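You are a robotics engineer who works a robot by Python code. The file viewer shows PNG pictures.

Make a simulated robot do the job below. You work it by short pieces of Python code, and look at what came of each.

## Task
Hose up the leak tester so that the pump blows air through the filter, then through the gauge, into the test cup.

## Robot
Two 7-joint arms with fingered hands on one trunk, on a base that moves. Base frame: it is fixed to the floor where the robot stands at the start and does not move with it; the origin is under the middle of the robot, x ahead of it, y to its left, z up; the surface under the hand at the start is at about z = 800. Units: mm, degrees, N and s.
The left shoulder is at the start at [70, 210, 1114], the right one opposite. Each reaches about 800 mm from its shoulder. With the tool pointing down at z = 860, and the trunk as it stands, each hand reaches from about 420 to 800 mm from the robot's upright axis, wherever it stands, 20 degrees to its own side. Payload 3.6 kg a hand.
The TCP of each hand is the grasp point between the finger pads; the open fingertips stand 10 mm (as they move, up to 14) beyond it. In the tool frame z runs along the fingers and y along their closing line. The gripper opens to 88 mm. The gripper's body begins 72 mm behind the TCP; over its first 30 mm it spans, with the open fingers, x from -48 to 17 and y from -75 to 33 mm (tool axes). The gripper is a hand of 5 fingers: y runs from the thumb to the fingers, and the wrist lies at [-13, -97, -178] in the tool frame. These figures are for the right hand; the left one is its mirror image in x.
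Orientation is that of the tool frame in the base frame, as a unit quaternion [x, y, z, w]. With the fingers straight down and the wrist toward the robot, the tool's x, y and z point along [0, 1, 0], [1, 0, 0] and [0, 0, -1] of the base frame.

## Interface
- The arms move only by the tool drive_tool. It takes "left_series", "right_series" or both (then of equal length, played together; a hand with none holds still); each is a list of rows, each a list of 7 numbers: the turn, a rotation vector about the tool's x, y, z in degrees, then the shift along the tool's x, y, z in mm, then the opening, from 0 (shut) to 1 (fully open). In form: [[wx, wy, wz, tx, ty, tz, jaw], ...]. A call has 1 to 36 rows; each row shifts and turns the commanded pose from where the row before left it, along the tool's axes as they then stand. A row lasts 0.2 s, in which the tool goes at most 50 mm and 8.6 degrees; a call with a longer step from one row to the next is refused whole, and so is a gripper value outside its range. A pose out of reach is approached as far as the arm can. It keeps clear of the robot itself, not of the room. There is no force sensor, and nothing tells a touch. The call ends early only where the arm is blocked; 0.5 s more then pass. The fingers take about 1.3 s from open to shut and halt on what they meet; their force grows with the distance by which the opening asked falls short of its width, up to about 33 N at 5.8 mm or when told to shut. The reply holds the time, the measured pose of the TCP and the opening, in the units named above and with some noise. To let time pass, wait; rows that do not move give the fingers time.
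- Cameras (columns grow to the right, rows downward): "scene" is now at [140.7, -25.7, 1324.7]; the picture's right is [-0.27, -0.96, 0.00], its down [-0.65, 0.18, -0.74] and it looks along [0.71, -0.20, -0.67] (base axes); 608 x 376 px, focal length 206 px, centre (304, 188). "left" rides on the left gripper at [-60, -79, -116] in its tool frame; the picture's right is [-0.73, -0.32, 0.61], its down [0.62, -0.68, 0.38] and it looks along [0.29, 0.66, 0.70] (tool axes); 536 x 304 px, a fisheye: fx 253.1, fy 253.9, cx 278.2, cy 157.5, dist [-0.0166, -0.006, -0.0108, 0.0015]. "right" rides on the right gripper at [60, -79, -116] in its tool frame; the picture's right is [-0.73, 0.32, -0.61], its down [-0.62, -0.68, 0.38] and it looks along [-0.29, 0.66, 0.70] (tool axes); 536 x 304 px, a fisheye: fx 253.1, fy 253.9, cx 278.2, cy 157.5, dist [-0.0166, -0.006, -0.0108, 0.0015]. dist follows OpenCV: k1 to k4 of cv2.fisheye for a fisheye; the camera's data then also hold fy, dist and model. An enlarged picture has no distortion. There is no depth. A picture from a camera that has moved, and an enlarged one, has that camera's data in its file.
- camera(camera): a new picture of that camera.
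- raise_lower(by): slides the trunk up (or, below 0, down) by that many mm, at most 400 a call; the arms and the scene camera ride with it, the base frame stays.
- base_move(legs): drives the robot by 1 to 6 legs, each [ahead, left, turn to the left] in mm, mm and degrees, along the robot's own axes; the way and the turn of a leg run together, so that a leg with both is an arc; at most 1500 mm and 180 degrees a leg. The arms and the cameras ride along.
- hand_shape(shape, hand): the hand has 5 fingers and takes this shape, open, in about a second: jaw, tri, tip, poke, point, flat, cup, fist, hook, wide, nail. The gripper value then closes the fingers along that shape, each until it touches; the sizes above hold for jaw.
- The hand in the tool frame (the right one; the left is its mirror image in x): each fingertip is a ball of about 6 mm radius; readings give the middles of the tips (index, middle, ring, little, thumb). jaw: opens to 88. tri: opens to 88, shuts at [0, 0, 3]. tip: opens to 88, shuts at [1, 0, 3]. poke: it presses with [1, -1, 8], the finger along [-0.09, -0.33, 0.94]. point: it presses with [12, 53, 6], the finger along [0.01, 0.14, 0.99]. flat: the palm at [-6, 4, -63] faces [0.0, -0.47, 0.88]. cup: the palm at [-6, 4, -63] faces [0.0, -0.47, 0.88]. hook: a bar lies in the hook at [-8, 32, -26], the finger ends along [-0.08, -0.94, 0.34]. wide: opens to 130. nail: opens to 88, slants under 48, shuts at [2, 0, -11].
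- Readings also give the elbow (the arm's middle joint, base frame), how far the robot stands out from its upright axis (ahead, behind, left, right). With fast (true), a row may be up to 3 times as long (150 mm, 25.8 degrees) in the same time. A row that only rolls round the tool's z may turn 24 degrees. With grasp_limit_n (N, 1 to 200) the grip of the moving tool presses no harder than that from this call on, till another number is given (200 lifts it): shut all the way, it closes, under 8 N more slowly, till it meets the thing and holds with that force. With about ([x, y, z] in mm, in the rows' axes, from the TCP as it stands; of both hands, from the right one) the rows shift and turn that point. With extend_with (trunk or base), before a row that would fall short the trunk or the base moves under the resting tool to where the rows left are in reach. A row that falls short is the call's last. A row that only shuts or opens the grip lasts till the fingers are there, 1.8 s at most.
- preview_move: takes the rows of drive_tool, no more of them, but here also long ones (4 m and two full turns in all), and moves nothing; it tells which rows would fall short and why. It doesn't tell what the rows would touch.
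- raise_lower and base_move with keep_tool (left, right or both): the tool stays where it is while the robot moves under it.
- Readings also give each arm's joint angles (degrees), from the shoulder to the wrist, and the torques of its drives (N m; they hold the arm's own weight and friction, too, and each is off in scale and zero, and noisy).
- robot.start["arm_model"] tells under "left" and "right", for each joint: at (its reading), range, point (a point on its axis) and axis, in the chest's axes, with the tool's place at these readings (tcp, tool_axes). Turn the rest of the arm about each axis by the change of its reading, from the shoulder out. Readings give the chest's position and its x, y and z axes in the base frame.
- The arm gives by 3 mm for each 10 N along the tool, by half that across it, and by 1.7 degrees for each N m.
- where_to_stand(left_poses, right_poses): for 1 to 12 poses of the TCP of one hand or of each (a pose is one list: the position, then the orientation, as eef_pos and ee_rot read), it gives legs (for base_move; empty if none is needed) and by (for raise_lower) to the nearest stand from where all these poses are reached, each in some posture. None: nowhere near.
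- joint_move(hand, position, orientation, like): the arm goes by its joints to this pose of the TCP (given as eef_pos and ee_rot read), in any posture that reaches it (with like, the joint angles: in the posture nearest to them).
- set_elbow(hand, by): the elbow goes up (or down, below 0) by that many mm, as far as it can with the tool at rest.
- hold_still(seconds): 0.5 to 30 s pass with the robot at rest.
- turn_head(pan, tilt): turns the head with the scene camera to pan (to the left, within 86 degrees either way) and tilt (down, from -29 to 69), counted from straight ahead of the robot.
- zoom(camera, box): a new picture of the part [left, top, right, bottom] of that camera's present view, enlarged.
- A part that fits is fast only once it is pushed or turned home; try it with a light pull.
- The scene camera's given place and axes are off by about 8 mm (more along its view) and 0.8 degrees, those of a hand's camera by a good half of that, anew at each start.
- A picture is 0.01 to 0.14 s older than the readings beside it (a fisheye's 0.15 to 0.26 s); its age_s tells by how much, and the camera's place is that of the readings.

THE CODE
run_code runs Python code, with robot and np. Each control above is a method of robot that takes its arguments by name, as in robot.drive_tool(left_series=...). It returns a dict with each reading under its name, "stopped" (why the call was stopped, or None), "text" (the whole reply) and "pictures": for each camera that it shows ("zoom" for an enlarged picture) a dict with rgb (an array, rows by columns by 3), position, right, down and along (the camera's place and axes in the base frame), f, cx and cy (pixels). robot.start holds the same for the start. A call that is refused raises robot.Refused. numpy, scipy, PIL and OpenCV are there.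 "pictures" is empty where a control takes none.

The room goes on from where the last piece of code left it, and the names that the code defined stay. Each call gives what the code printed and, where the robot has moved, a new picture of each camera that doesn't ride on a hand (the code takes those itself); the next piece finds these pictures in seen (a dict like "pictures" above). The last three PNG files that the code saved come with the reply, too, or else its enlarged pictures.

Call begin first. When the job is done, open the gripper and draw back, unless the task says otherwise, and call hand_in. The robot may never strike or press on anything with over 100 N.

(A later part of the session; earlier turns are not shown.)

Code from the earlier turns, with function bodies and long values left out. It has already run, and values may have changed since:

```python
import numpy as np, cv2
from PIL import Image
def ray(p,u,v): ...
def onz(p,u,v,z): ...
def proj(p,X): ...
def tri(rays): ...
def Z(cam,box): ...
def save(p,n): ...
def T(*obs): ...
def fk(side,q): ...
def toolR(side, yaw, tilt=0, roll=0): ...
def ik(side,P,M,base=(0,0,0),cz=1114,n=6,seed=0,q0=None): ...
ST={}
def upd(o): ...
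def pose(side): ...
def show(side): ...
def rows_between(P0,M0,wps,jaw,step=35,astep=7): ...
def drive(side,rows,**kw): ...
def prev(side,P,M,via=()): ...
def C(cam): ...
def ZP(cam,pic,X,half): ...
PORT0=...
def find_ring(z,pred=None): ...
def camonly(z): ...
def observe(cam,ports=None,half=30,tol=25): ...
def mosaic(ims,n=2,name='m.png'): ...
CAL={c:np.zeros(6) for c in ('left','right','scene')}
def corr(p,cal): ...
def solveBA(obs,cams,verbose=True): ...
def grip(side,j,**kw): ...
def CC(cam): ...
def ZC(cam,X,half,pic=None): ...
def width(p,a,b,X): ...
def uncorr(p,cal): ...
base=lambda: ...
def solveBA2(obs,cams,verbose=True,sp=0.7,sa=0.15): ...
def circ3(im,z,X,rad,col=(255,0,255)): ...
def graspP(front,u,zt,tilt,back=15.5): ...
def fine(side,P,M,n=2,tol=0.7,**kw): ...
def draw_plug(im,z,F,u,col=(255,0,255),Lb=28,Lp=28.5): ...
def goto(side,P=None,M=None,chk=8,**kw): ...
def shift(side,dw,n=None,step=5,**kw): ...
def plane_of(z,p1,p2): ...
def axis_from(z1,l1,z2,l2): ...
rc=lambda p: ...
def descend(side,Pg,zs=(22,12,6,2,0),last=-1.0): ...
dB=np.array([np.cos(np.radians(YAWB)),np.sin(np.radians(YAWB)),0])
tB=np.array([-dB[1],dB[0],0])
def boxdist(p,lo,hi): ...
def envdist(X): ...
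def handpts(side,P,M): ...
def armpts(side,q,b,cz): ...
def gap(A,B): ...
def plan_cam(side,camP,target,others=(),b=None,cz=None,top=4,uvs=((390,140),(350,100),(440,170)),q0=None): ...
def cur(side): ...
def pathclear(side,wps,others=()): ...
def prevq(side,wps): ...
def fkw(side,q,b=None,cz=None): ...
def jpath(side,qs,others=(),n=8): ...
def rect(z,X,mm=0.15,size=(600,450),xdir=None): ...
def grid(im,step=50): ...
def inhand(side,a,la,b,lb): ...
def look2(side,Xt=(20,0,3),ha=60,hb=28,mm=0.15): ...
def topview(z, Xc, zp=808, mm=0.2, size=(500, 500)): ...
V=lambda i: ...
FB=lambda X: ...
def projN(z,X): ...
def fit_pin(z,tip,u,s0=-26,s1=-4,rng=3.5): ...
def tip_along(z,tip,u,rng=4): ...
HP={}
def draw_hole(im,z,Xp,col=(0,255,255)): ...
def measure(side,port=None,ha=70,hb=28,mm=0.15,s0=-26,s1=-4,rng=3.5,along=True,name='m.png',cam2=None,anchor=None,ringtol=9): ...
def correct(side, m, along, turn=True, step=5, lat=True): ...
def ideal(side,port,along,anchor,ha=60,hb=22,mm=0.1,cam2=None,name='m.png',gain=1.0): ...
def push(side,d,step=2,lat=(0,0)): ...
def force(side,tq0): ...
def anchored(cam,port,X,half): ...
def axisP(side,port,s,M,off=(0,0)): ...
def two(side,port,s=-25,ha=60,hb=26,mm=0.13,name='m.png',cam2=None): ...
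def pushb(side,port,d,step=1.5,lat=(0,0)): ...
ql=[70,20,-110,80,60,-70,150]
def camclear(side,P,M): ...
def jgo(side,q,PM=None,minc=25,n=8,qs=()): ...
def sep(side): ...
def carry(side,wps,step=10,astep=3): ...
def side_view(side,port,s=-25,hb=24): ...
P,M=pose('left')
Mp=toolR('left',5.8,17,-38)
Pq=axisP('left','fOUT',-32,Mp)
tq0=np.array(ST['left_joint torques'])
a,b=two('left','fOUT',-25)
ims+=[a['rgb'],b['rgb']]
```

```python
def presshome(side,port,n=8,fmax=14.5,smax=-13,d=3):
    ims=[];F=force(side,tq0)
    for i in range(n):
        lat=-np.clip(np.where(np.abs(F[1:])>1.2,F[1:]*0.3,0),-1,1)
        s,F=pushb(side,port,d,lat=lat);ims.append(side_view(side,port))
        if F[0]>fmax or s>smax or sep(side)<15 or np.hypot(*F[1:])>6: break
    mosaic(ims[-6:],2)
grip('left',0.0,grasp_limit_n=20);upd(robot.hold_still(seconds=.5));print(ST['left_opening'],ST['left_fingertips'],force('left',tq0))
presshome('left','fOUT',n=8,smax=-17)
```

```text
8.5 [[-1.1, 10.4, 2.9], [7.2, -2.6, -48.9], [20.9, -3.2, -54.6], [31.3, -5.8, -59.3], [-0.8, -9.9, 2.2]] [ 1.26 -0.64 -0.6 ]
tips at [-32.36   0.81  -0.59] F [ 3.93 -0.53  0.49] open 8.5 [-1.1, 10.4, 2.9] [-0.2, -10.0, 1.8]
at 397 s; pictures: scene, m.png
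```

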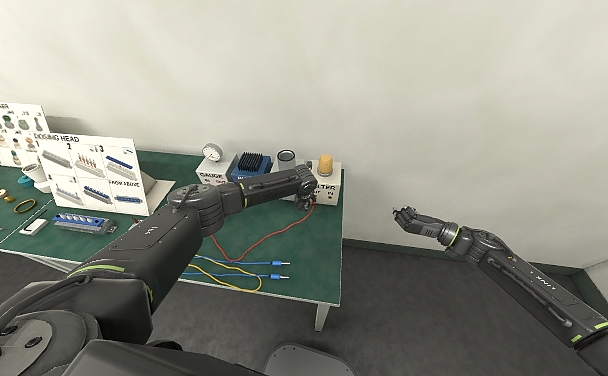

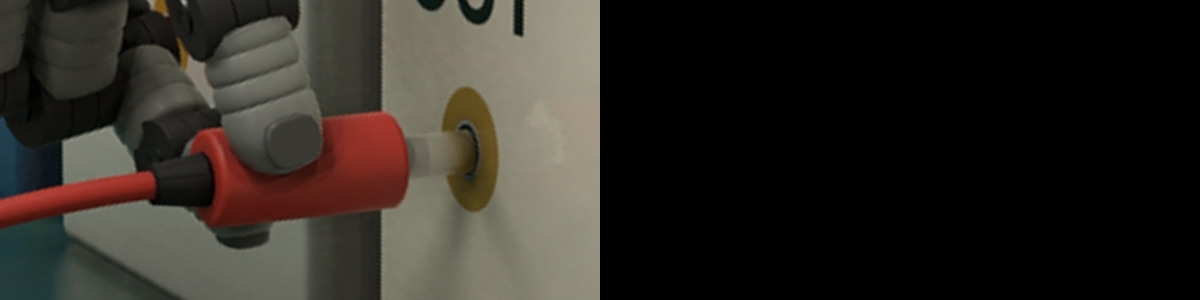

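```python
def sep(side):
    f=np.array(ST[side+'_fingertips']);return (f[0,1] if ST[side+'_shape']=='tip' else (f[0,1]+f[1,1])/2)-f[4,1]
presshome('left','fOUT',n=8,smax=-17)
```

```text
tips at [-28.84   0.75  -1.09] F [ 9.74 -1.38 -1.41] open 8.5 [-1.1, 10.4, 2.9] [1.0, -10.0, 1.6]
tips at [-28.23   0.89  -2.19] F [12.92 -1.35 -1.28] open 8.4 [-1.1, 10.4, 2.9] [1.4, -10.8, 2.0]
tips at [-23.7    0.93   0.01] F [ 9.14 -0.94  0.17] open 8.4 [-1.1, 10.4, 2.9] [0.1, -10.3, 1.3]
tips at [-19.74   1.33   0.12] F [ 9.92 -0.29  0.36] open 8.2 [-1.1, 10.4, 2.9] [0.1, -10.3, 1.3]
tips at [-17.47   0.9   -0.08] F [12.27 -1.03 -0.92] open 8.1 [-1.1, 10.4, 2.9] [0.1, -10.3, 1.3]
tips at [-16.32   0.38  -0.09] F [15.56 -0.38 -0.55] open 8.3 [-1.1, 10.4, 2.9] [0.5, -9.9, 2.4]
at 405 s; pictures: scene, m.png
```

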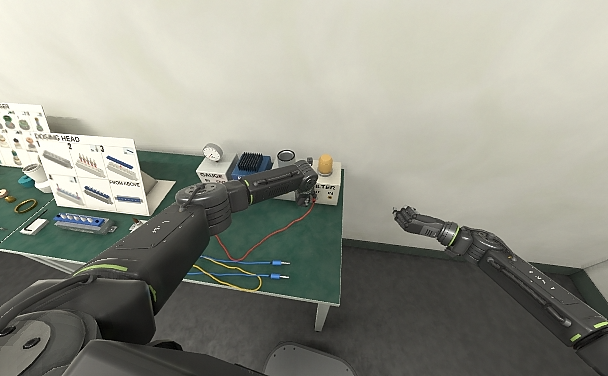

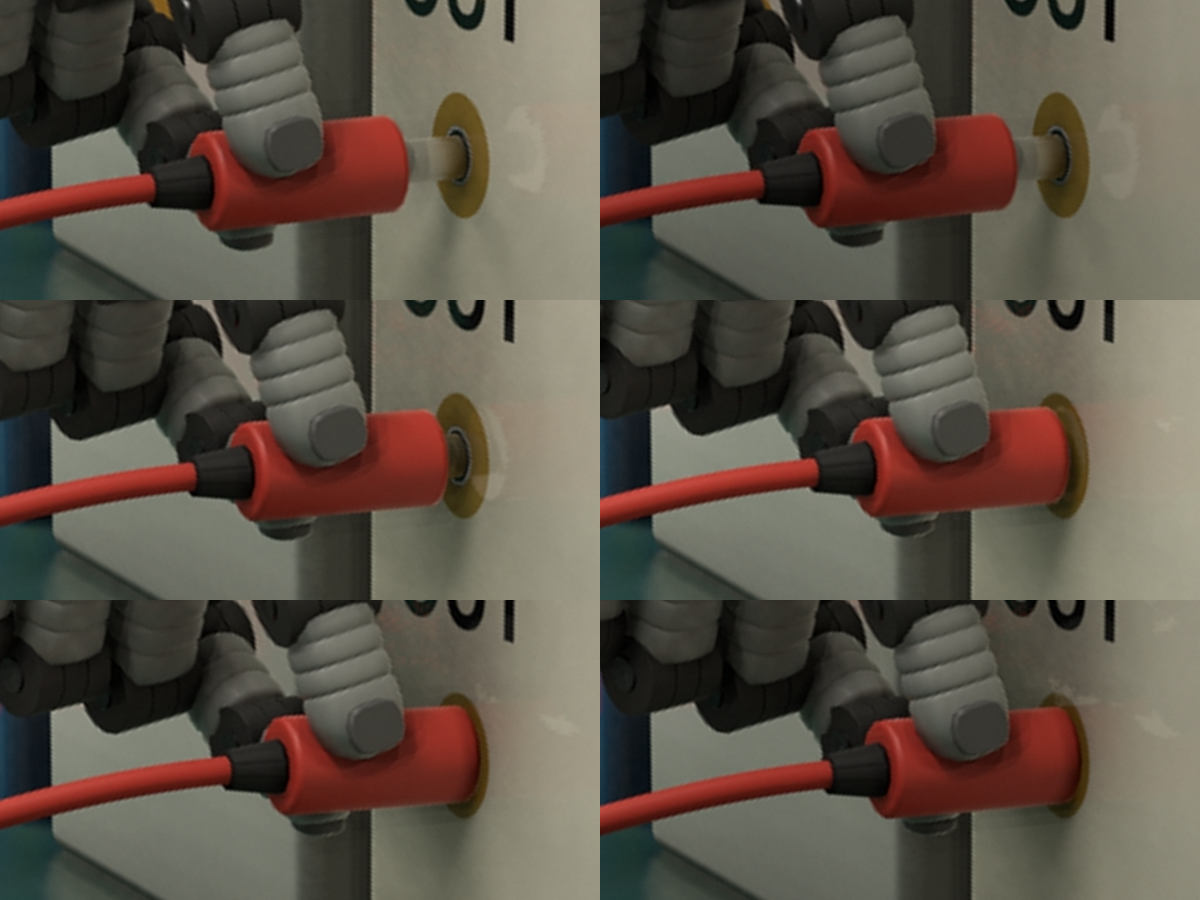

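```python
def release(side,port,Mp):
    pushb(side,port,-4,step=2)
    grip(side,0.28)
    shift(side,-Mp[:,2]*35-dB*22,step=8);upd(robot.hold_still(seconds=.5))
    return two(side,port,-15,ha=45,hb=22,mm=0.1)
release('left','fOUT',Mp)
goto('left',[720,-380,940],toolR('left',-20,10,-25),step=20,astep=5)
upd(robot.hand_shape(shape='tri',hand='left'));grip('left',0.27,grasp_limit_n=10)
for b in [(179,-535,0),(179,-600,0),(140,-560,0),(140,-620,0)]:
  for cz in (1285,1350):
    print(b,cz)
    for nm,P,M in [('b1',(559,-360,810),toolR('left',-78,3)),('b2',(515,-370,810),toolR('left',-82,3))]:
        o=ik('left',P,M,b,cz,n=1,q0=[20,50,-60,110,0,-60,80])[0];print('   ',nm,o[0],o[1],o[2])
```

```text
tips at [-17.52   1.31  -0.68] F [ 8.52 -1.06 -1.23] open 7.7 [-1.1, 10.4, 2.9] [0.5, -9.9, 2.5]
left shift [-34.15  17.24  26.38] got [-33.5  16.9  27.9] at [ 780.  -397.9  881.2] turn [ 0.01 -0.11  0.04]
left at [ 718.3 -379.5  938.8] err [-1.7  0.5 -1.2] ang [-0.24 -0.11  0.18] q [81.0, 38.6, -104.2, 95.1, 65.4, -73.1, 139.6] open 25.1
(179, -535, 0) 1285
    b1 0.0 12 [  8.  45. -57. 116.  -6. -69.  81.]
    b2 0.0 13 [ -2.  45. -53. 121. -12. -68.  78.]
(179, -535, 0) 1350
    b1 0.0 21 [  8.  40. -60. 102. -12. -60.  85.]
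    b2 0.0 22 [  1.  42. -60. 107. -17. -59.  85.]
(179, -600, 0) 1285
    b1 0.0 21 [ 10.  57. -59. 116.  -2. -60.  86.]
    b2 0.0 22 [ -0.  59. -55. 122.  -8. -59.  85.]
(179, -600, 0) 1350
    b1 0.0 30 [  3.  48. -54. 102.  -8. -51.  84.]
    b2 0.0 30 [  1.  52. -60. 108. -15. -51.  90.]
(140, -560, 0) 1285
    b1 0.0 17 [ 15.  47. -58. 111.   1. -64.  80.]
    b2 0.0 17 [  5.  48. -54. 117.  -4. -64.  77.]
(140, -560, 0) 1350
    b1 0.0 27 [  7.  39. -51.  97.  -6. -54.  76.]
    b2 0.0 27 [  4.  43. -57. 103. -11. -54.  81.]
(140, -620, 0) 1285
    b1 0.0 26 [ 16.  57. -60. 110.   4. -55.  83.]
    b2 0.0 26 [  7.  59. -56. 116.  -1. -55.  83.]
(140, -620, 0) 1350
    b1 0.0 34 [  8.  47. -53.  96.  -2. -47.  78.]
    b2 0.0 34 [  5.  52. -58. 102.  -8. -47.  85.]
at 414 s; pictures: scene, m.png
```

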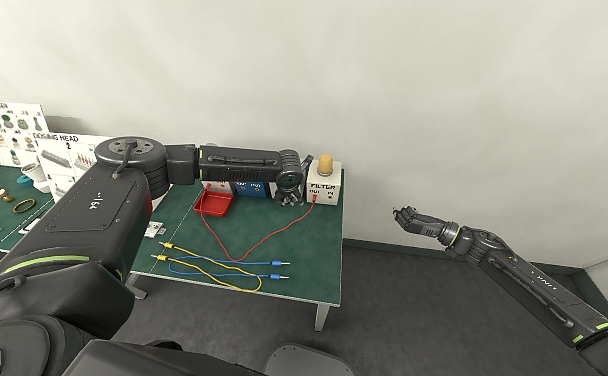

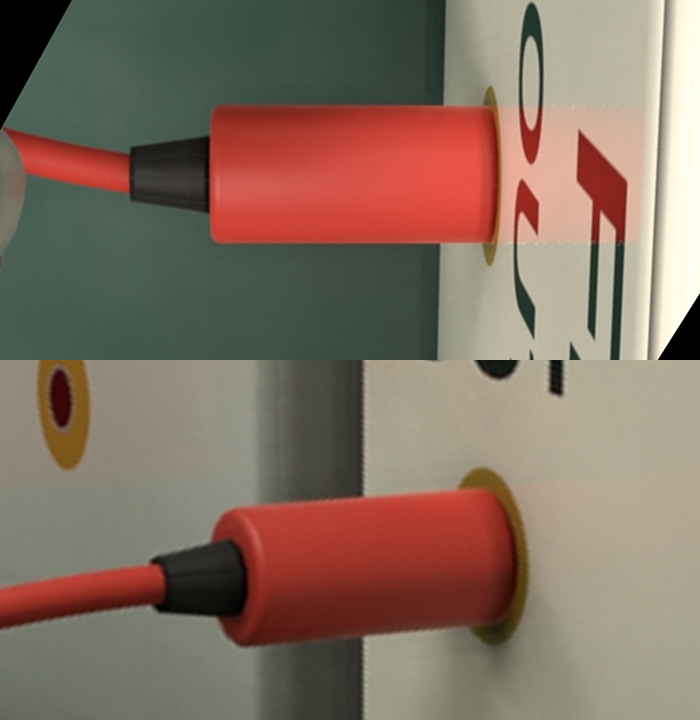

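```python
Mg=toolR('left',-78,3);Ph=np.array([560,-365,870.])
o=ik('left',Ph,Mg,base(),1285,n=1,q0=[20,50,-60,110,0,-60,80])[0];print(o)
print(prevq('left',[([640,-340,920],toolR('left',-60,6,-12)),(Ph,Mg)]))
goto('left',Ph,Mg,via=[([640,-340,920],toolR('left',-60,6,-12))],step=20,astep=5);upd(robot.hold_still(seconds=.5))
X=np.array([545,-380,808.]);z=ZC('left',X,85);tv=topview(z,X,mm=.22);save(tv,'a.png')
```

```text
(np.float64(0.0), 2, array([ 11.,  48., -56., 127.,  -1., -79.,  80.]), array([ 127.,  424., -215.]))
every row is in reach
left at [ 561.4 -364.9  869.7] err [ 1.4  0.1 -0.3] ang [ 0.26 -0.32 -0.29] q [75.6, 46.2, -129.6, 127.8, 9.4, -75.7, 124.9] open 22.5
at 418 s; pictures: scene, a.png
```

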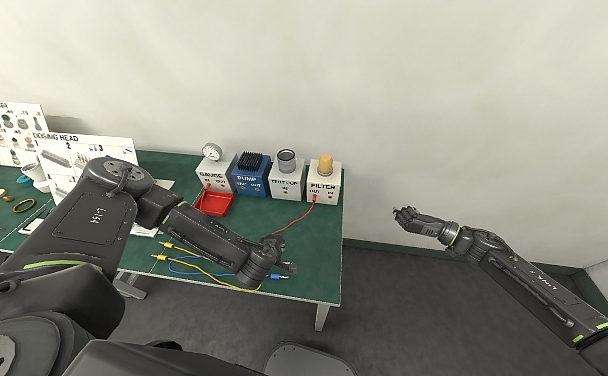

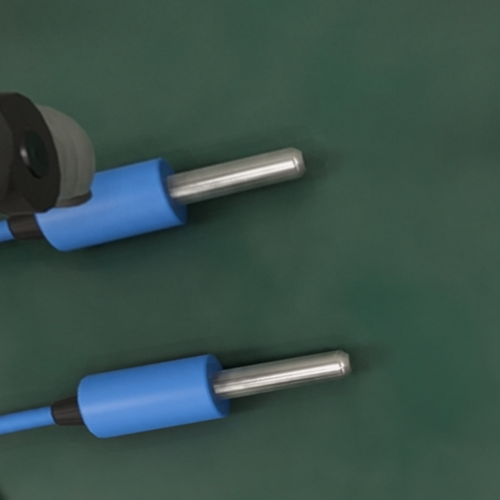

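```python
def pick(z,tv,u_,v_,zp): return onz(z,*proj(z,tv['W'](u_,v_)),zp)
F=pick(z,tv,174,190,804.5);u=pick(z,tv,303,161,804.5)-F
B2=(pick(z,tv,218,385,804.5),pick(z,tv,349,362,804.5))
Pg,yaw=graspP(F,u,810,3,back=15);Mg=toolR('left',yaw,3);print(F,Pg,yaw,B2)
goto('left',Pg+[0,0,30],Mg,step=10)
descend('left',Pg,zs=(18,9,4,0),last=-1.5)
a0=ZC('left',Pg+[0,-10,0],60);b0=rect(ZC('right',Pg,20),Pg,0.2) if 0<proj(CC('right'),Pg)[1]<304 else a0;mosaic([a0['rgb'],b0['rgb']])
```

```text
[ 559.5  -361.87  804.5 ] [ 556.18 -347.08  810.  ] -77.33331586055701 (array([ 515.77, -371.74,  804.5 ]), array([ 520.92, -401.12,  804.5 ]))
left at [ 554.7 -346.7  839. ] err [-1.48  0.38 -1.  ] ang [-0.33 -0.11  0.18] q [66.6, 49.5, -125.2, 122.7, 3.5, -72.1, 123.3] open 22.5
18 [ 0.52  1.18 18.3 ] [9.32, 2.68, 4.85, 3.38] 22.5
9 [-1.38 -1.02  8.8 ] [9.4, 2.59, 4.96, 3.13] 22.5
4 [0.42 0.28 2.4 ] [8.9, 2.35, 4.63, 3.15] 22.5
0 [ 1.72 -0.92  2.1 ] [9.23, 2.15, 4.97, 3.13] 22.5
last [ 0.02 -1.42 -0.3 ] [8.18, 2.12, 4.14, 2.86] [[-6.9, 17.2, 3.6], [7.2, 18.1, 2.5], [21.1, -6.5, -47.1], [30.0, -6.4, -51.7], [0.3, -18.7, 2.5]]
at 426 s; pictures: scene, m.png
```

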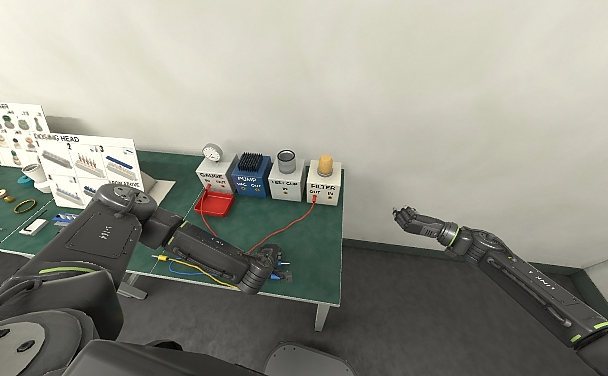

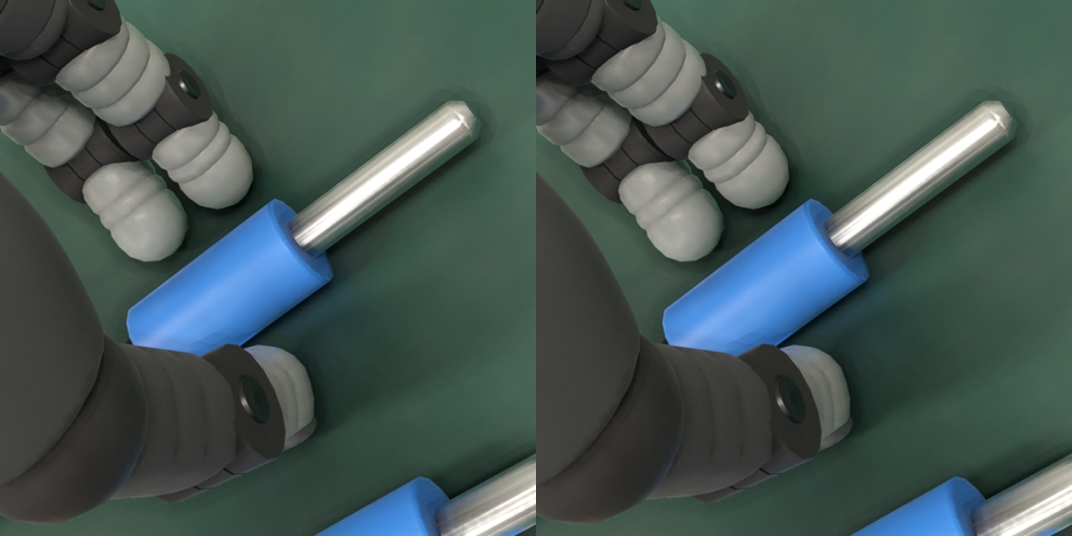

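```python
grip('left',0.0,grasp_limit_n=10);upd(robot.hold_still(seconds=.5));print(pose('left')[0],ST['left_opening'],ST['left_fingertips'])
shift('left',[0,0,14],step=4);upd(robot.hold_still(seconds=1.5));print(ST['left_opening'],ST['left_fingertips'],sep('left'))
P,M=pose('left');Xc=P+M@[-20,0,3];a=rect(ZC('left',Xc,60),Xc,xdir=-M[:,0]);save(a,'a.png')
for b in [(179,-380,0),(179,-420,0)]:
    for nm,P_,M_ in [('mid',(600,-220,865),toolR('left',-50,4,-15)),('pre',PORT0['pOUT']-90*dB,toolR('left',5.8,4,-32)),('in',PORT0['pOUT']-20*dB,toolR('left',5.8,4,-32))]:
        o=ik('left',P_,M_,b,1285,n=1,q0=ql)[0];print(b,nm,o[0],o[1],o[2])
```

```text
[ 556.1 -348.4  809.6] 6.9 [[-7.4, 9.1, 4.2], [8.4, 9.6, 2.7], [20.8, -6.2, -49.7], [29.6, -7.7, -55.1], [0.1, -11.7, 4.2]]
left shift [ 0.  0. 14.] got [ 1.3 -0.4 14.7] at [ 557.4 -348.8  824.3] turn [-0.09  0.07 -0.  ]
5.9 [[-7.4, 9.1, 4.2], [8.4, 9.6, 2.7], [20.5, -2.2, -54.9], [31.7, -5.0, -59.6], [0.2, -12.4, 3.0]] 21.75
(179, -380, 0) mid 0.0 10 [  78.   40. -121.  113.   42.  -71.  134.]
(179, -380, 0) pre 0.0 18 [  73.   36. -107.   79.   74.  -63.  149.]
(179, -380, 0) in 0.0 19 [  73.   24. -107.   53.   85.  -62.  132.]
(179, -420, 0) mid 0.0 11 [  74.   48. -116.  114.   39.  -70.  127.]
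(179, -420, 0) pre 0.0 19 [  72.   40. -106.   79.   74.  -62.  144.]
(179, -420, 0) in 0.0 19 [  72.   28. -105.   52.   85.  -62.  127.]
at 430 s; pictures: scene, a.png
```

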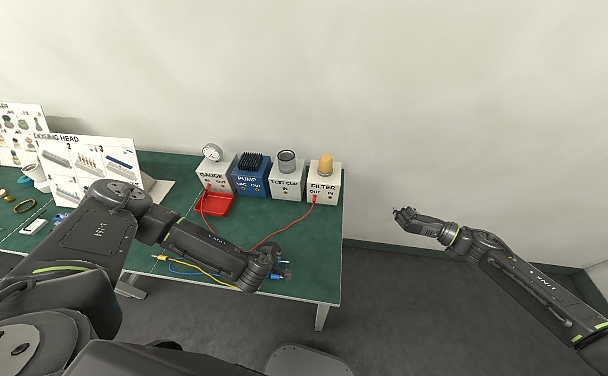

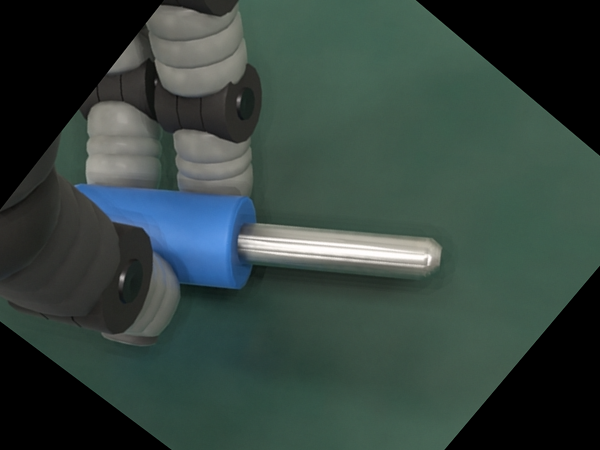

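```python
wps=[([575,-345,858],toolR('left',-75,3,-3)),([670,-330,862],toolR('left',-42,4,-20))]
print(prevq('left',wps));carry('left',wps)
upd(robot.base_move(legs=[[0,135,0]]));print(base(),pose('left')[0],sep('left'),pose('right')[0])
z=corr(Z('scene',[190,140,400,310]),CAL['scene']);save(z,'a.png')
```

```text
every row is in reach
[ 574.3 -344.1  856.5] sep 21.8 [70.5, 50.7, -122.1, 122.8, 12.8, -70.5, 119.1]
[ 669.4 -329.8  862.7] sep 21.8 [73.6, 44.1, -109.6, 97.3, 53.3, -64.9, 119.0]
(182.4, -397.2, np.float64(-0.6990437304513533)) [ 672.9 -197.6  863.3] 20.6 [ 747.6 -564.9  969.8]
at 437 s; pictures: scene, a.png
```

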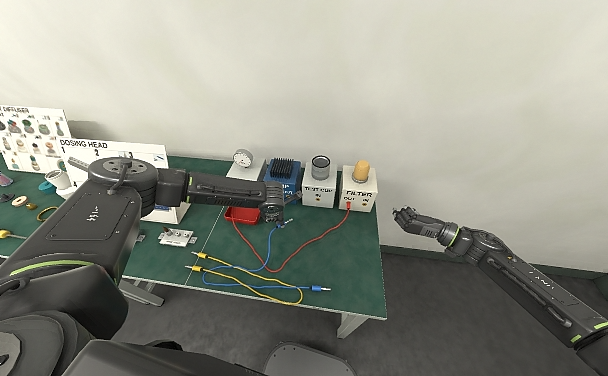

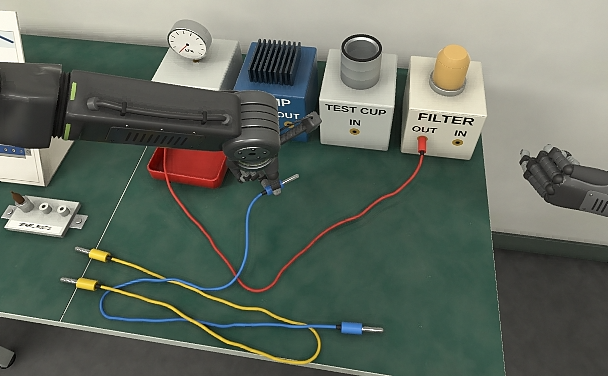

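```python
Mi=toolR('left',5.8,4,-33);Pp=PORT0['pOUT']-dB*90+[0,0,8];print(camclear('left',PORT0['pOUT']-20*dB,Mi))
wps=[(Pp,Mi)];print(prevq('left',wps),pathclear('left',wps,[cur('right')]));carry('left',wps);upd(robot.hold_still(seconds=.5))
a,b=look2('left',(35,0,3),ha=70,hb=22,mm=0.2);mosaic([a['rgb'],b['rgb']])
```

```text
{'box': 66, 'dial': 125, 'fins': 33, 'cup': 62, 'filt': 212}
every row is in reach (20, 237)
[ 717.  -188.5  858.7] sep 21.6 [67.6, 41.3, -97.8, 81.6, 69.9, -66.9, 145.7]
at 441 s; pictures: scene, m.png
```

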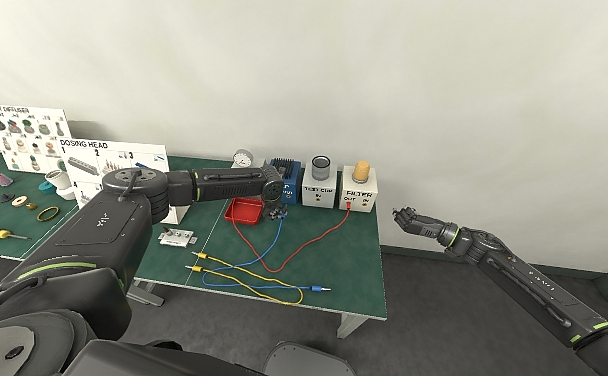

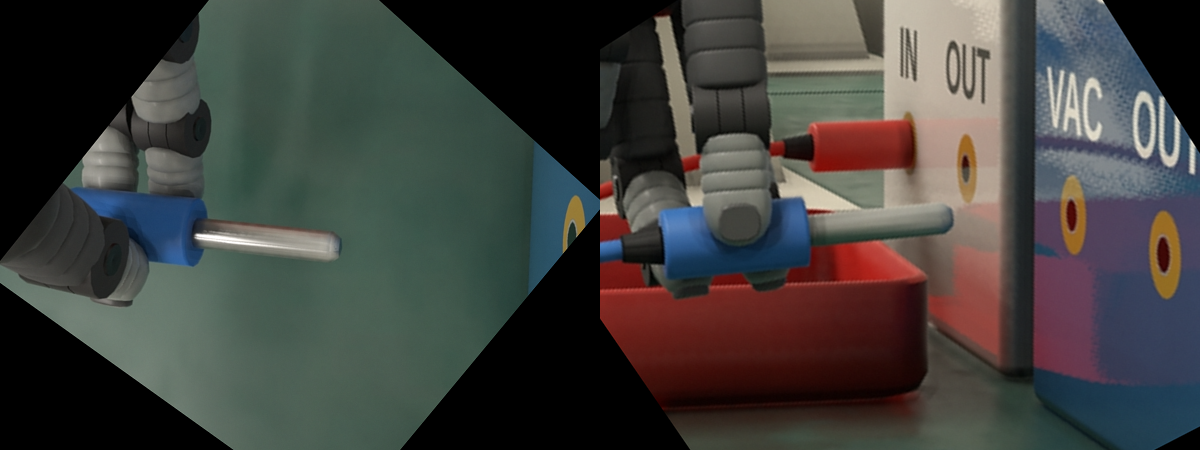

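```python
HP['left']=inhand('left',a,[(341,247.5),(198,233)],b,[(353,218.5),(208,231)])
CURP='pOUT'
m=measure('left',CURP,ha=88,hb=22,mm=.2,name='a.png')
correct('left',m,-30)
m=measure('left',CURP,ha=75,hb=22,mm=.17)
P,M=pose('left');print(camclear('left',P+dB*52,M))
```

```text
stereo angle 82 tip [-43.39  -4.25   4.61] [-44.03  -4.49   4.62] [0.7 0.7] front [-14.06  -1.93   3.06] [-14.85  -2.24   2.96] [0.7 0.7] len 29.5 u tool [-0.99 -0.08  0.05] world yaw,pitch [2.61 3.28]
ring seen [True, True] shifts [array([ 0.6 , -0.26,  0.13]), array([-0.78,  0.41,  1.3 ])]
open 6.1 stereo 82 tipH [-43.66  -5.15   3.13] uH [-0.99 -0.08  0.06] yaw,pitch [2.35 3.06] scores [3.5 5.9]
tip-port (along,left,up) [-45.68  -3.3    9.87]
left at [ 732.4 -186.9  851.7] err [ 0.23 -0.62  0.52] ang [0.02 0.23 0.02] q [66.9, 37.4, -96.3, 73.0, 74.3, -68.5, 142.9] open 6.1
ring seen [False, True] shifts [array([0., 0., 0.]), array([-0.81,  0.41,  1.22])]
open 5.3 stereo 82 tipH [-42.07  -6.39   3.76] uH [-0.99 -0.12  0.05] yaw,pitch [4.24 1.36] scores [2.5 6. ]
tip-port (along,left,up) [-31.91  -2.37   0.74]
{'box': 62, 'dial': 121, 'fins': 29, 'cup': 64, 'filt': 217}
at 443 s; pictures: scene, a.png, m.png
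```

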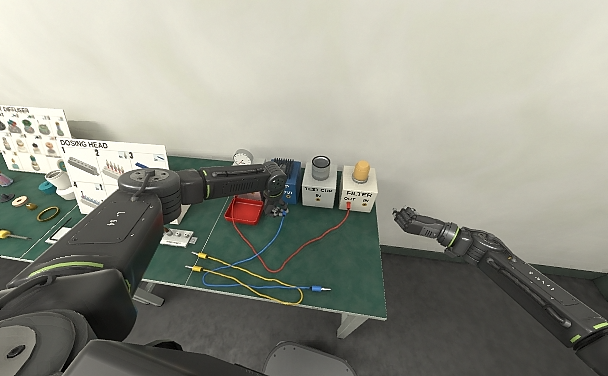

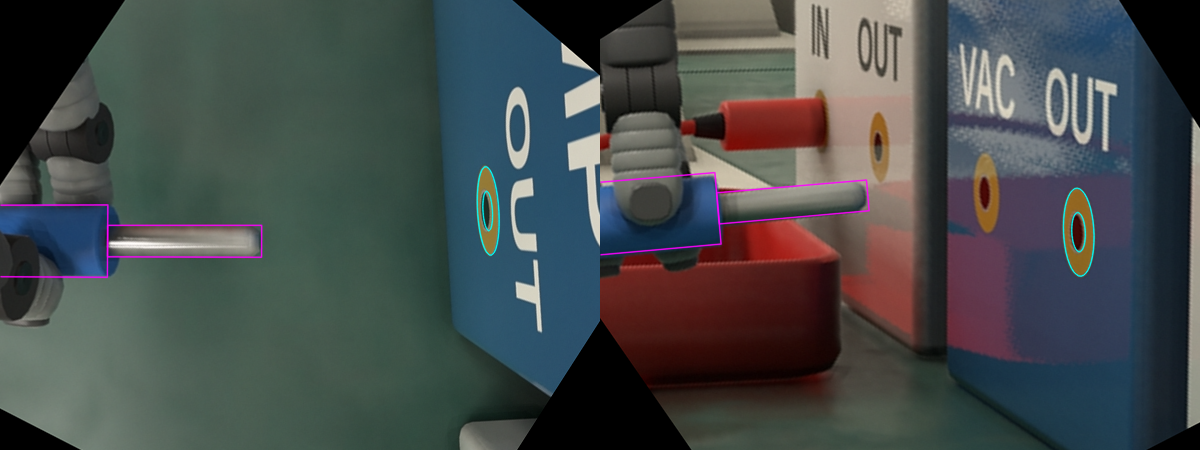

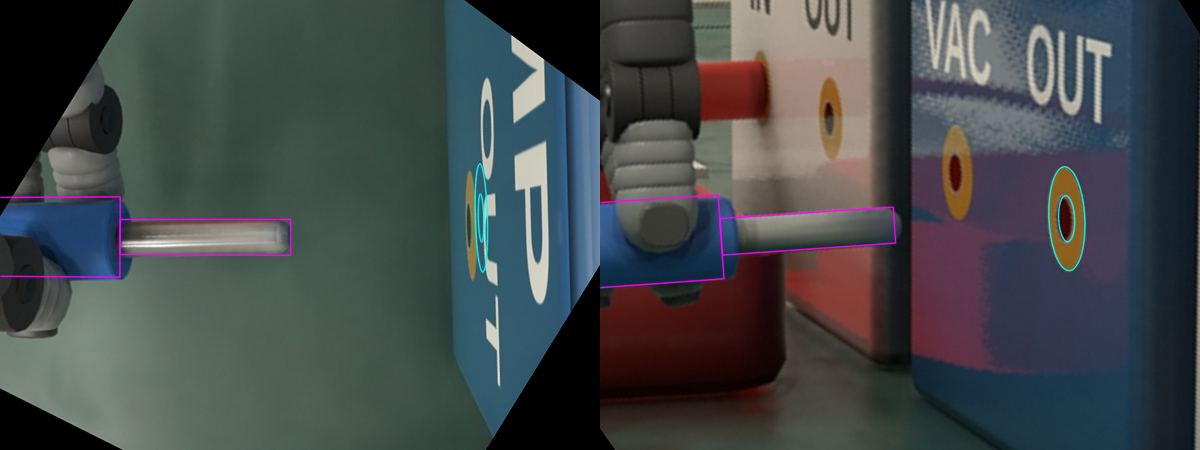

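```python
_fr=find_ring
def find_ring(z,pred=None):
    b=_fr(z,pred)
    L=np.linalg.norm(PORT0[CURP]-z['position']);sc=z['f']/L
    if b and b[0]/sc<9: return b
    hsv=cv2.cvtColor(cv2.GaussianBlur(z['rgb'],(3,3),0),cv2.COLOR_RGB2HSV)
    m=((hsv[...,0]>=14)&(hsv[...,0]<=32)&(hsv[...,1]>95)&(hsv[...,2]>50)).astype(np.uint8)
    yy,xx=np.nonzero(m);k=np.hypot(xx-pred[0],yy-pred[1])<sc*19
    if k.sum()<30: return None
    pts=np.c_[xx[k],yy[k]].astype(np.float32);(u,v),(w,h),an=cv2.minAreaRect(pts)
    hull=cv2.convexHull(pts)[:,0];D=np.linalg.norm(hull[:,None]-hull[None],axis=2);i,j=np.unravel_index(D.argmax(),D.shape)
    ln=np.linalg.norm(np.cross(ray(z,*hull[i])[1],ray(z,*hull[j])[1]))*L
    if not 16<ln<20: return None
    u,v=(hull[i]+hull[j])/2;return (np.hypot(u-pred[0],v-pred[1]),u,v,min(w,h),max(w,h),0)
m=measure('left',CURP,ha=75,hb=22,mm=.17,name='a.png')
anch=m['sh'];correct('left',m,-16)
m=measure('left',CURP,ha=65,hb=22,mm=.15,anchor=anch)
```

```text
ring seen [True, True] shifts [array([1.49, 1.37, 0.14]), array([-0.73,  0.4 ,  1.3 ])]
open 5.3 stereo 82 tipH [-42.1   -6.33   4.02] uH [-0.99 -0.11  0.06] yaw,pitch [4.23 1.11] scores [2.4 5.9]
tip-port (along,left,up) [-30.24  -1.14   0.62]
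left at [ 747.3 -185.5  851.9] err [ 0.81  0.4  -0.2 ] ang [-0.15  0.02 -0.12] q [66.9, 34.6, -95.2, 66.8, 76.5, -69.4, 139.9] open 5.3
ring seen [False, True] shifts [array([1.49, 1.37, 0.14]), array([-0.74,  0.39,  1.25])]
open 5.2 stereo 81 tipH [-43.11   0.72   6.12] uH [-0.99  0.01  0.1 ] yaw,pitch [10.15 -5.68] scores [2.3 4.6]
tip-port (along,left,up) [-14.76   4.78  -6.02]
at 446 s; pictures: scene, a.png, m.png
```

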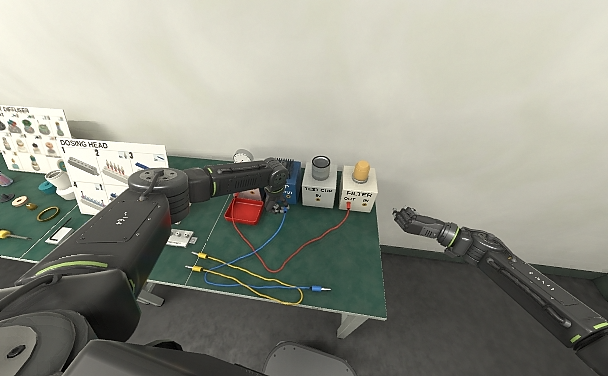

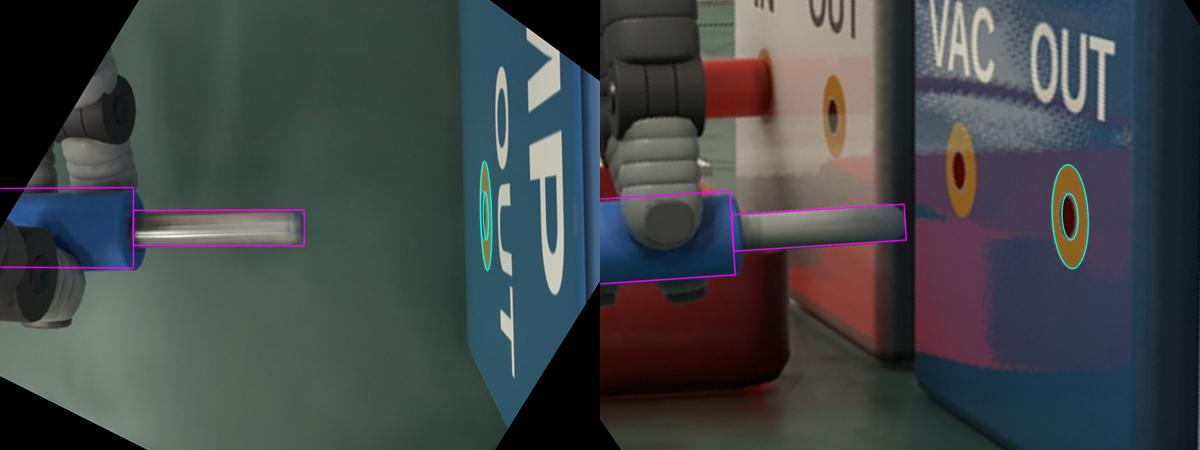

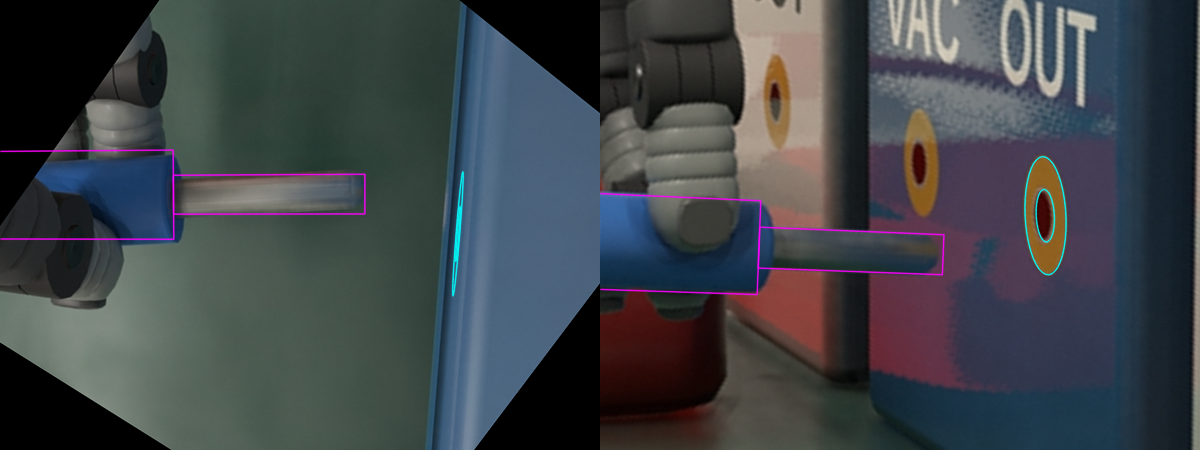

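```python
print(ST['left_fingertips']);upd(robot.hold_still(seconds=1.5));print(ST['left_fingertips'])
m=measure('left',CURP,ha=65,hb=22,mm=.15,anchor=anch,name='a.png')
correct('left',m,-24)
m=measure('left',CURP,ha=70,hb=22,mm=.15,anchor=anch);print(ST['left_fingertips'])
```

```text
[[-6.6, 10.0, 4.2], [7.1, 9.9, 2.2], [20.5, -2.2, -54.9], [31.7, -5.0, -59.6], [-2.2, -10.8, 3.2]]
[[-7.4, 10.1, 3.6], [7.1, 9.9, 2.2], [20.5, -2.2, -54.9], [31.7, -5.0, -59.6], [-1.1, -11.2, 2.4]]
ring seen [False, True] shifts [array([1.49, 1.37, 0.14]), array([-0.81,  0.42,  1.31])]
open 5.1 stereo 82 tipH [-42.58  -3.2    5.73] uH [-0.99 -0.07  0.08] yaw,pitch [ 7.06 -2.55] scores [3.  4.4]
tip-port (along,left,up) [-14.86   1.76  -3.56]
left at [ 737.  -186.9  854.9] err [-1.28  0.55  1.56] ang [-0.04 -0.13 -0.11] q [66.8, 37.5, -95.9, 73.5, 72.8, -67.7, 143.9] open 5.1
ring seen [True, True] shifts [array([0.79, 0.18, 0.07]), array([-0.69,  0.38,  1.25])]
open 5.1 stereo 82 tipH [-42.79  -3.64   6.48] uH [-0.99 -0.07  0.09] yaw,pitch [ 5.65 -0.16] scores [2.5 5.9]
tip-port (along,left,up) [-25.73  -1.01   1.14]
[[-7.4, 10.1, 3.6], [6.8, 11.2, 2.8], [20.5, -2.2, -54.9], [31.7, -5.0, -59.6], [-0.7, -11.0, 2.7]]
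at 449 s; pictures: scene, a.png, m.png
```

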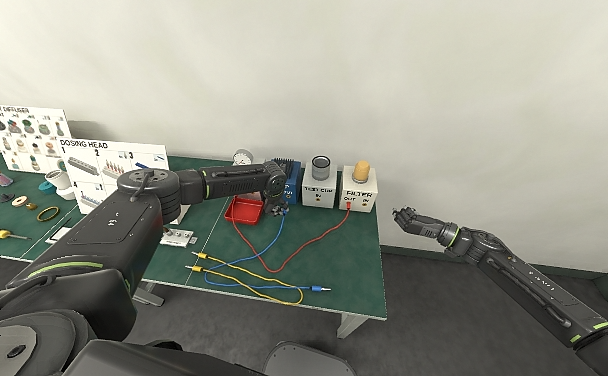

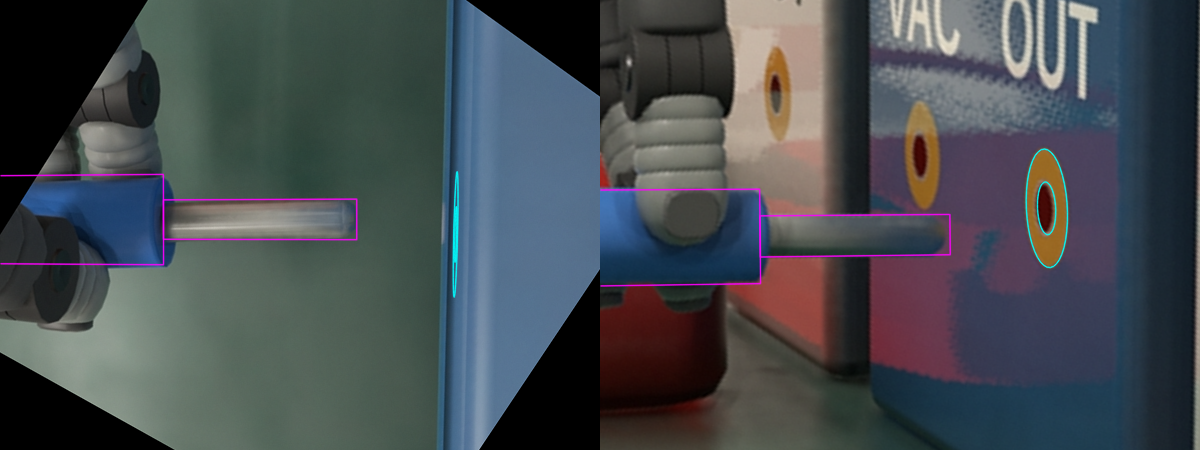

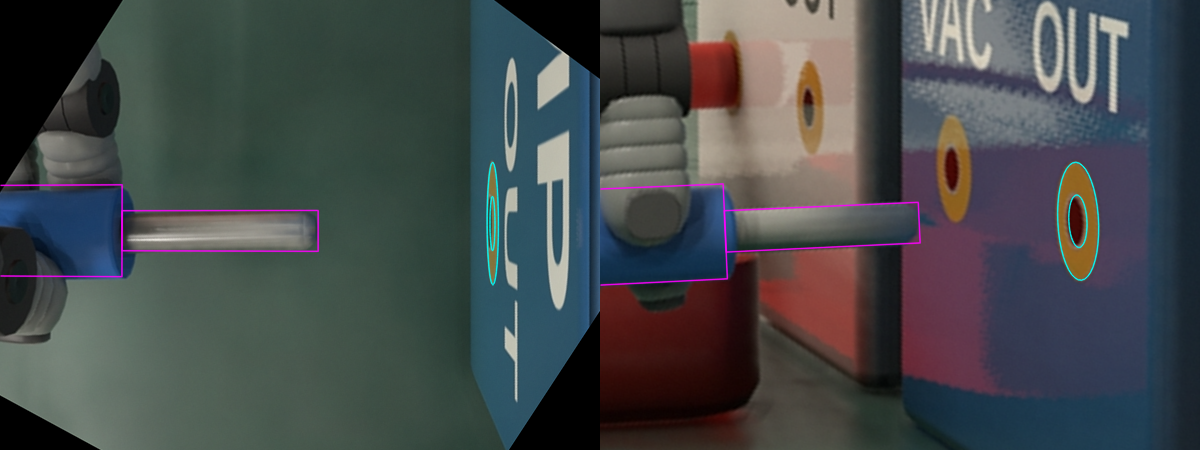

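```python
def insert(side,port,m,anch,hb=22,tol=0.8,tries=4):
    global tq0
    correct(side,m,-6)
    for i in range(tries):
        m=measure(side,port,ha=60,hb=hb,anchor=anch,along=False,rng=3,name='a.png')
        if np.hypot(*m['e'][1:])<tol: break
        if np.hypot(*m['e'][1:])>5: print('large error');return m
        shift(side,-(m['e'][1]*tB+[0,0,m['e'][2]])*0.9+dB*(-5.5-m['e'][0])*0.5,step=2)
    else:
        print('not within tolerance');return m
    tq0=np.array(ST[side+'_joint torques'])
    al=push(side,5-m['e'][0],step=2);print(force(side,tq0))
    ideal(side,port,al,m['sh'],hb=hb);return m
anch=[np.array([0.96,0.45,0.1]),m['sh'][1]]
m=insert('left',CURP,m,anch)
```

```text
left at [ 756.8 -184.2  852.6] err [ 0.27 -0.28 -1.04] ang [ 0.12  0.25 -0.3 ] q [68.1, 34.5, -97.0, 66.6, 76.1, -66.8, 139.5] open 5.1
ring seen [False, True] shifts [array([0.96, 0.45, 0.1 ]), array([-0.85,  0.45,  1.43])]
open 5.1 stereo 82 tipH [-43.21  -3.8    4.05] uH [-0.99 -0.08  0.08] yaw,pitch [5.62 0.27] scores [2.8 4.7]
tip-port (along,left,up) [-5.26  0.82  0.52]
left shift [-0.04 -0.75 -0.47] got [-0.1 -1.   1.3] at [ 756.8 -185.4  853.5] turn [0. 0. 0.]
ring seen [False, True] shifts [array([0.96, 0.45, 0.1 ]), array([-0.76,  0.41,  1.31])]
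open 5.1 stereo 82 tipH [-42.94  -2.33   5.61] uH [-0.99 -0.08  0.08] yaw,pitch [5.62 0.28] scores [2.6 4.4]
tip-port (along,left,up) [-5.54 -0.13 -0.09]
left shift [10.48  1.06  0.  ] got [ 9.6  1.4 -0.7] at [ 766.6 -184.3  853. ] turn [0. 0. 0.]
tip by hand [ 3.34 -0.18 -0.89] open 5.1 tq [14.86, 1.84, 5.75, 0.81, 0.08, 0.15, -0.17]
[ 0.55  0.05 -1.48]
at 454 s; pictures: scene, a.png, m.png
```

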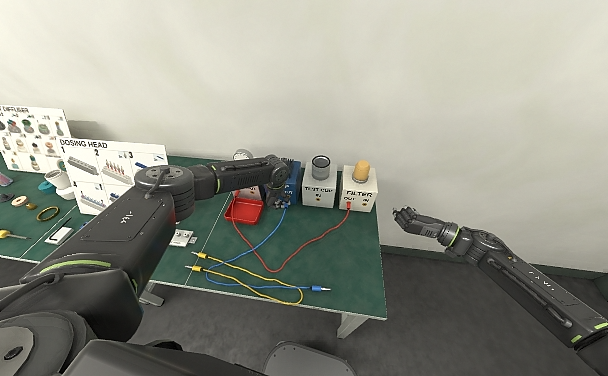

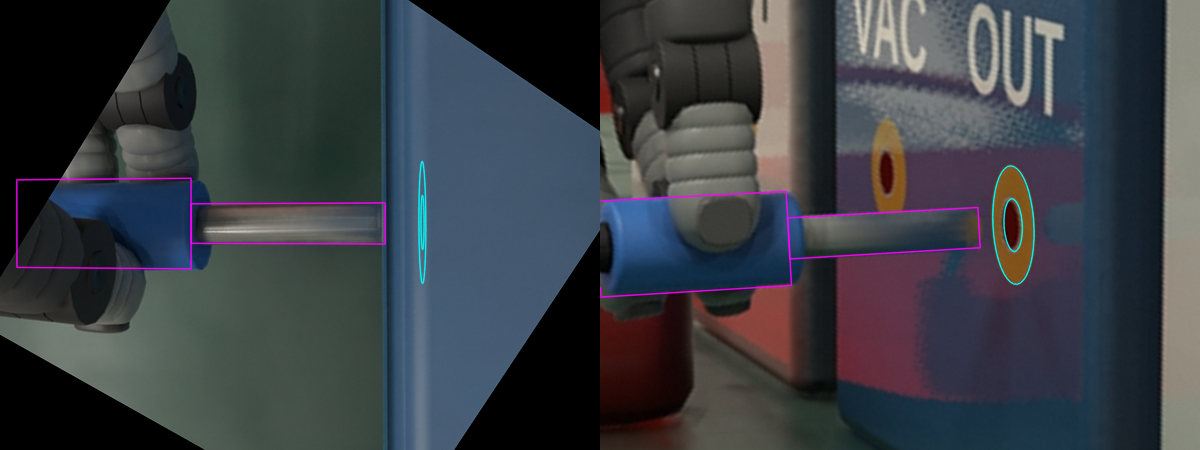

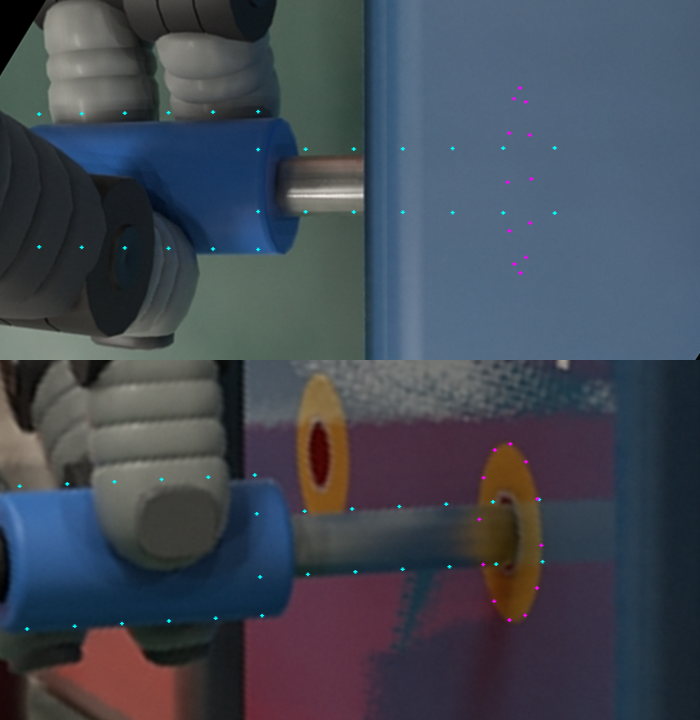

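```python
def to_tight(side,port):
    for d in (7,4,3,3,3):
        al=push(side,d);F=force(side,tq0);print(F)
        if F[0]>3.8: break
    return al
def regrip(side,port,Mp,s=-31):
    global tq0
    shift(side,-dB*2,step=2)
    grip(side,0.28);P,M=pose(side);shift(side,-M[:,2]*32-dB*10,step=8)
    Pq=axisP(side,port,s,Mp);print(camclear(side,Pq+dB*18,Mp),prevq(side,[(Pq-Mp[:,2]*42-dB*10,Mp),(Pq,Mp),(Pq+dB*20,Mp)]))
    goto(side,Pq-Mp[:,2]*42-dB*10,Mp,step=8,astep=4)
    upd(robot.hand_shape(shape='tip',hand=side));grip(side,0.27,grasp_limit_n=10)
    goto(side,Pq-Mp[:,2]*20,Mp,step=8,astep=3)
    goto(side,Pq,Mp,step=5);fine(side,Pq,Mp,n=3)
    tq0=np.array(ST[side+'_joint torques'])
    return two(side,port,-25,hb=22)
al=to_tight('left',CURP);Image.fromarray(side_view('left',CURP,hb=20)).save('a.png')
Mp=toolR('left',5.8,16,-33)
a,b=regrip('left',CURP,Mp)
```

```text
left shift [6.96 0.71 0.  ] got [6.9 0.9 0.1] at [ 773.7 -183.5  853.1] turn [-0.14 -0.09  0.15]
tip by hand [10.4   0.02 -0.71] open 5.1 tq [16.25, 1.76, 6.55, 0.94, -0.04, 0.61, -0.09]
[ 2.69 -0.7  -0.52]
left shift [3.98 0.4  0.  ] got [ 3.8  0.4 -1.2] at [ 777.6 -183.1  851.9] turn [0. 0. 0.]
tip by hand [14.12  0.05 -2.11] open 5.1 tq [16.05, 1.32, 6.42, 0.95, -0.13, 0.67, -0.14]
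[ 3.23 -0.77 -1.43]
left shift [2.98 0.3  0.  ] got [1.2 0.7 1.9] at [ 778.7 -182.4  853.6] turn [0. 0. 0.]
tip by hand [15.49  0.61 -0.31] open 5.5 tq [16.72, 0.8, 6.23, 0.58, -0.22, 0.93, -0.11]
[ 4.75 -1.13 -2.31]
left shift [-1.99 -0.2  -0.  ] got [-0.5 -0.2  0.3] at [ 778.3 -182.6  853.8] turn [-0.02 -0.11  0.04]
left shift [-14.33  15.94  26.79] got [-14.9  15.8  26.6] at [ 764.9 -167.   879. ] turn [ 0.01 -0.11  0.03]
{'box': 76, 'dial': 126, 'fins': 44, 'cup': 76, 'filt': 223} every row is in reach
left at [ 749.6 -161.6  888. ] err [-0.62  1.41  0.4 ] ang [ 0.26  0.07 -0.04] q [70.9, 45.2, -99.0, 85.6, 62.6, -63.5, 155.9] open 24.9
left at [ 766.6 -173.8  870.8] err [-0.76 -0.95  0.94] ang [-0.11 -0.13  0.2 ] q [69.1, 40.5, -98.4, 78.4, 63.1, -61.4, 154.2] open 25.2
left at [ 774.8 -184.1  853.7] err [ 0.9  -1.39 -0.04] ang [-0.11 -0.13  0.2 ] q [67.3, 36.9, -98.1, 73.1, 63.0, -59.9, 153.1] open 25.2
left fine [ 773.  -183.8  853.5] [-0.9  -1.09 -0.24] [-0.01 -0.01  0.18]
at 472 s; pictures: scene, a.png, m.png
```

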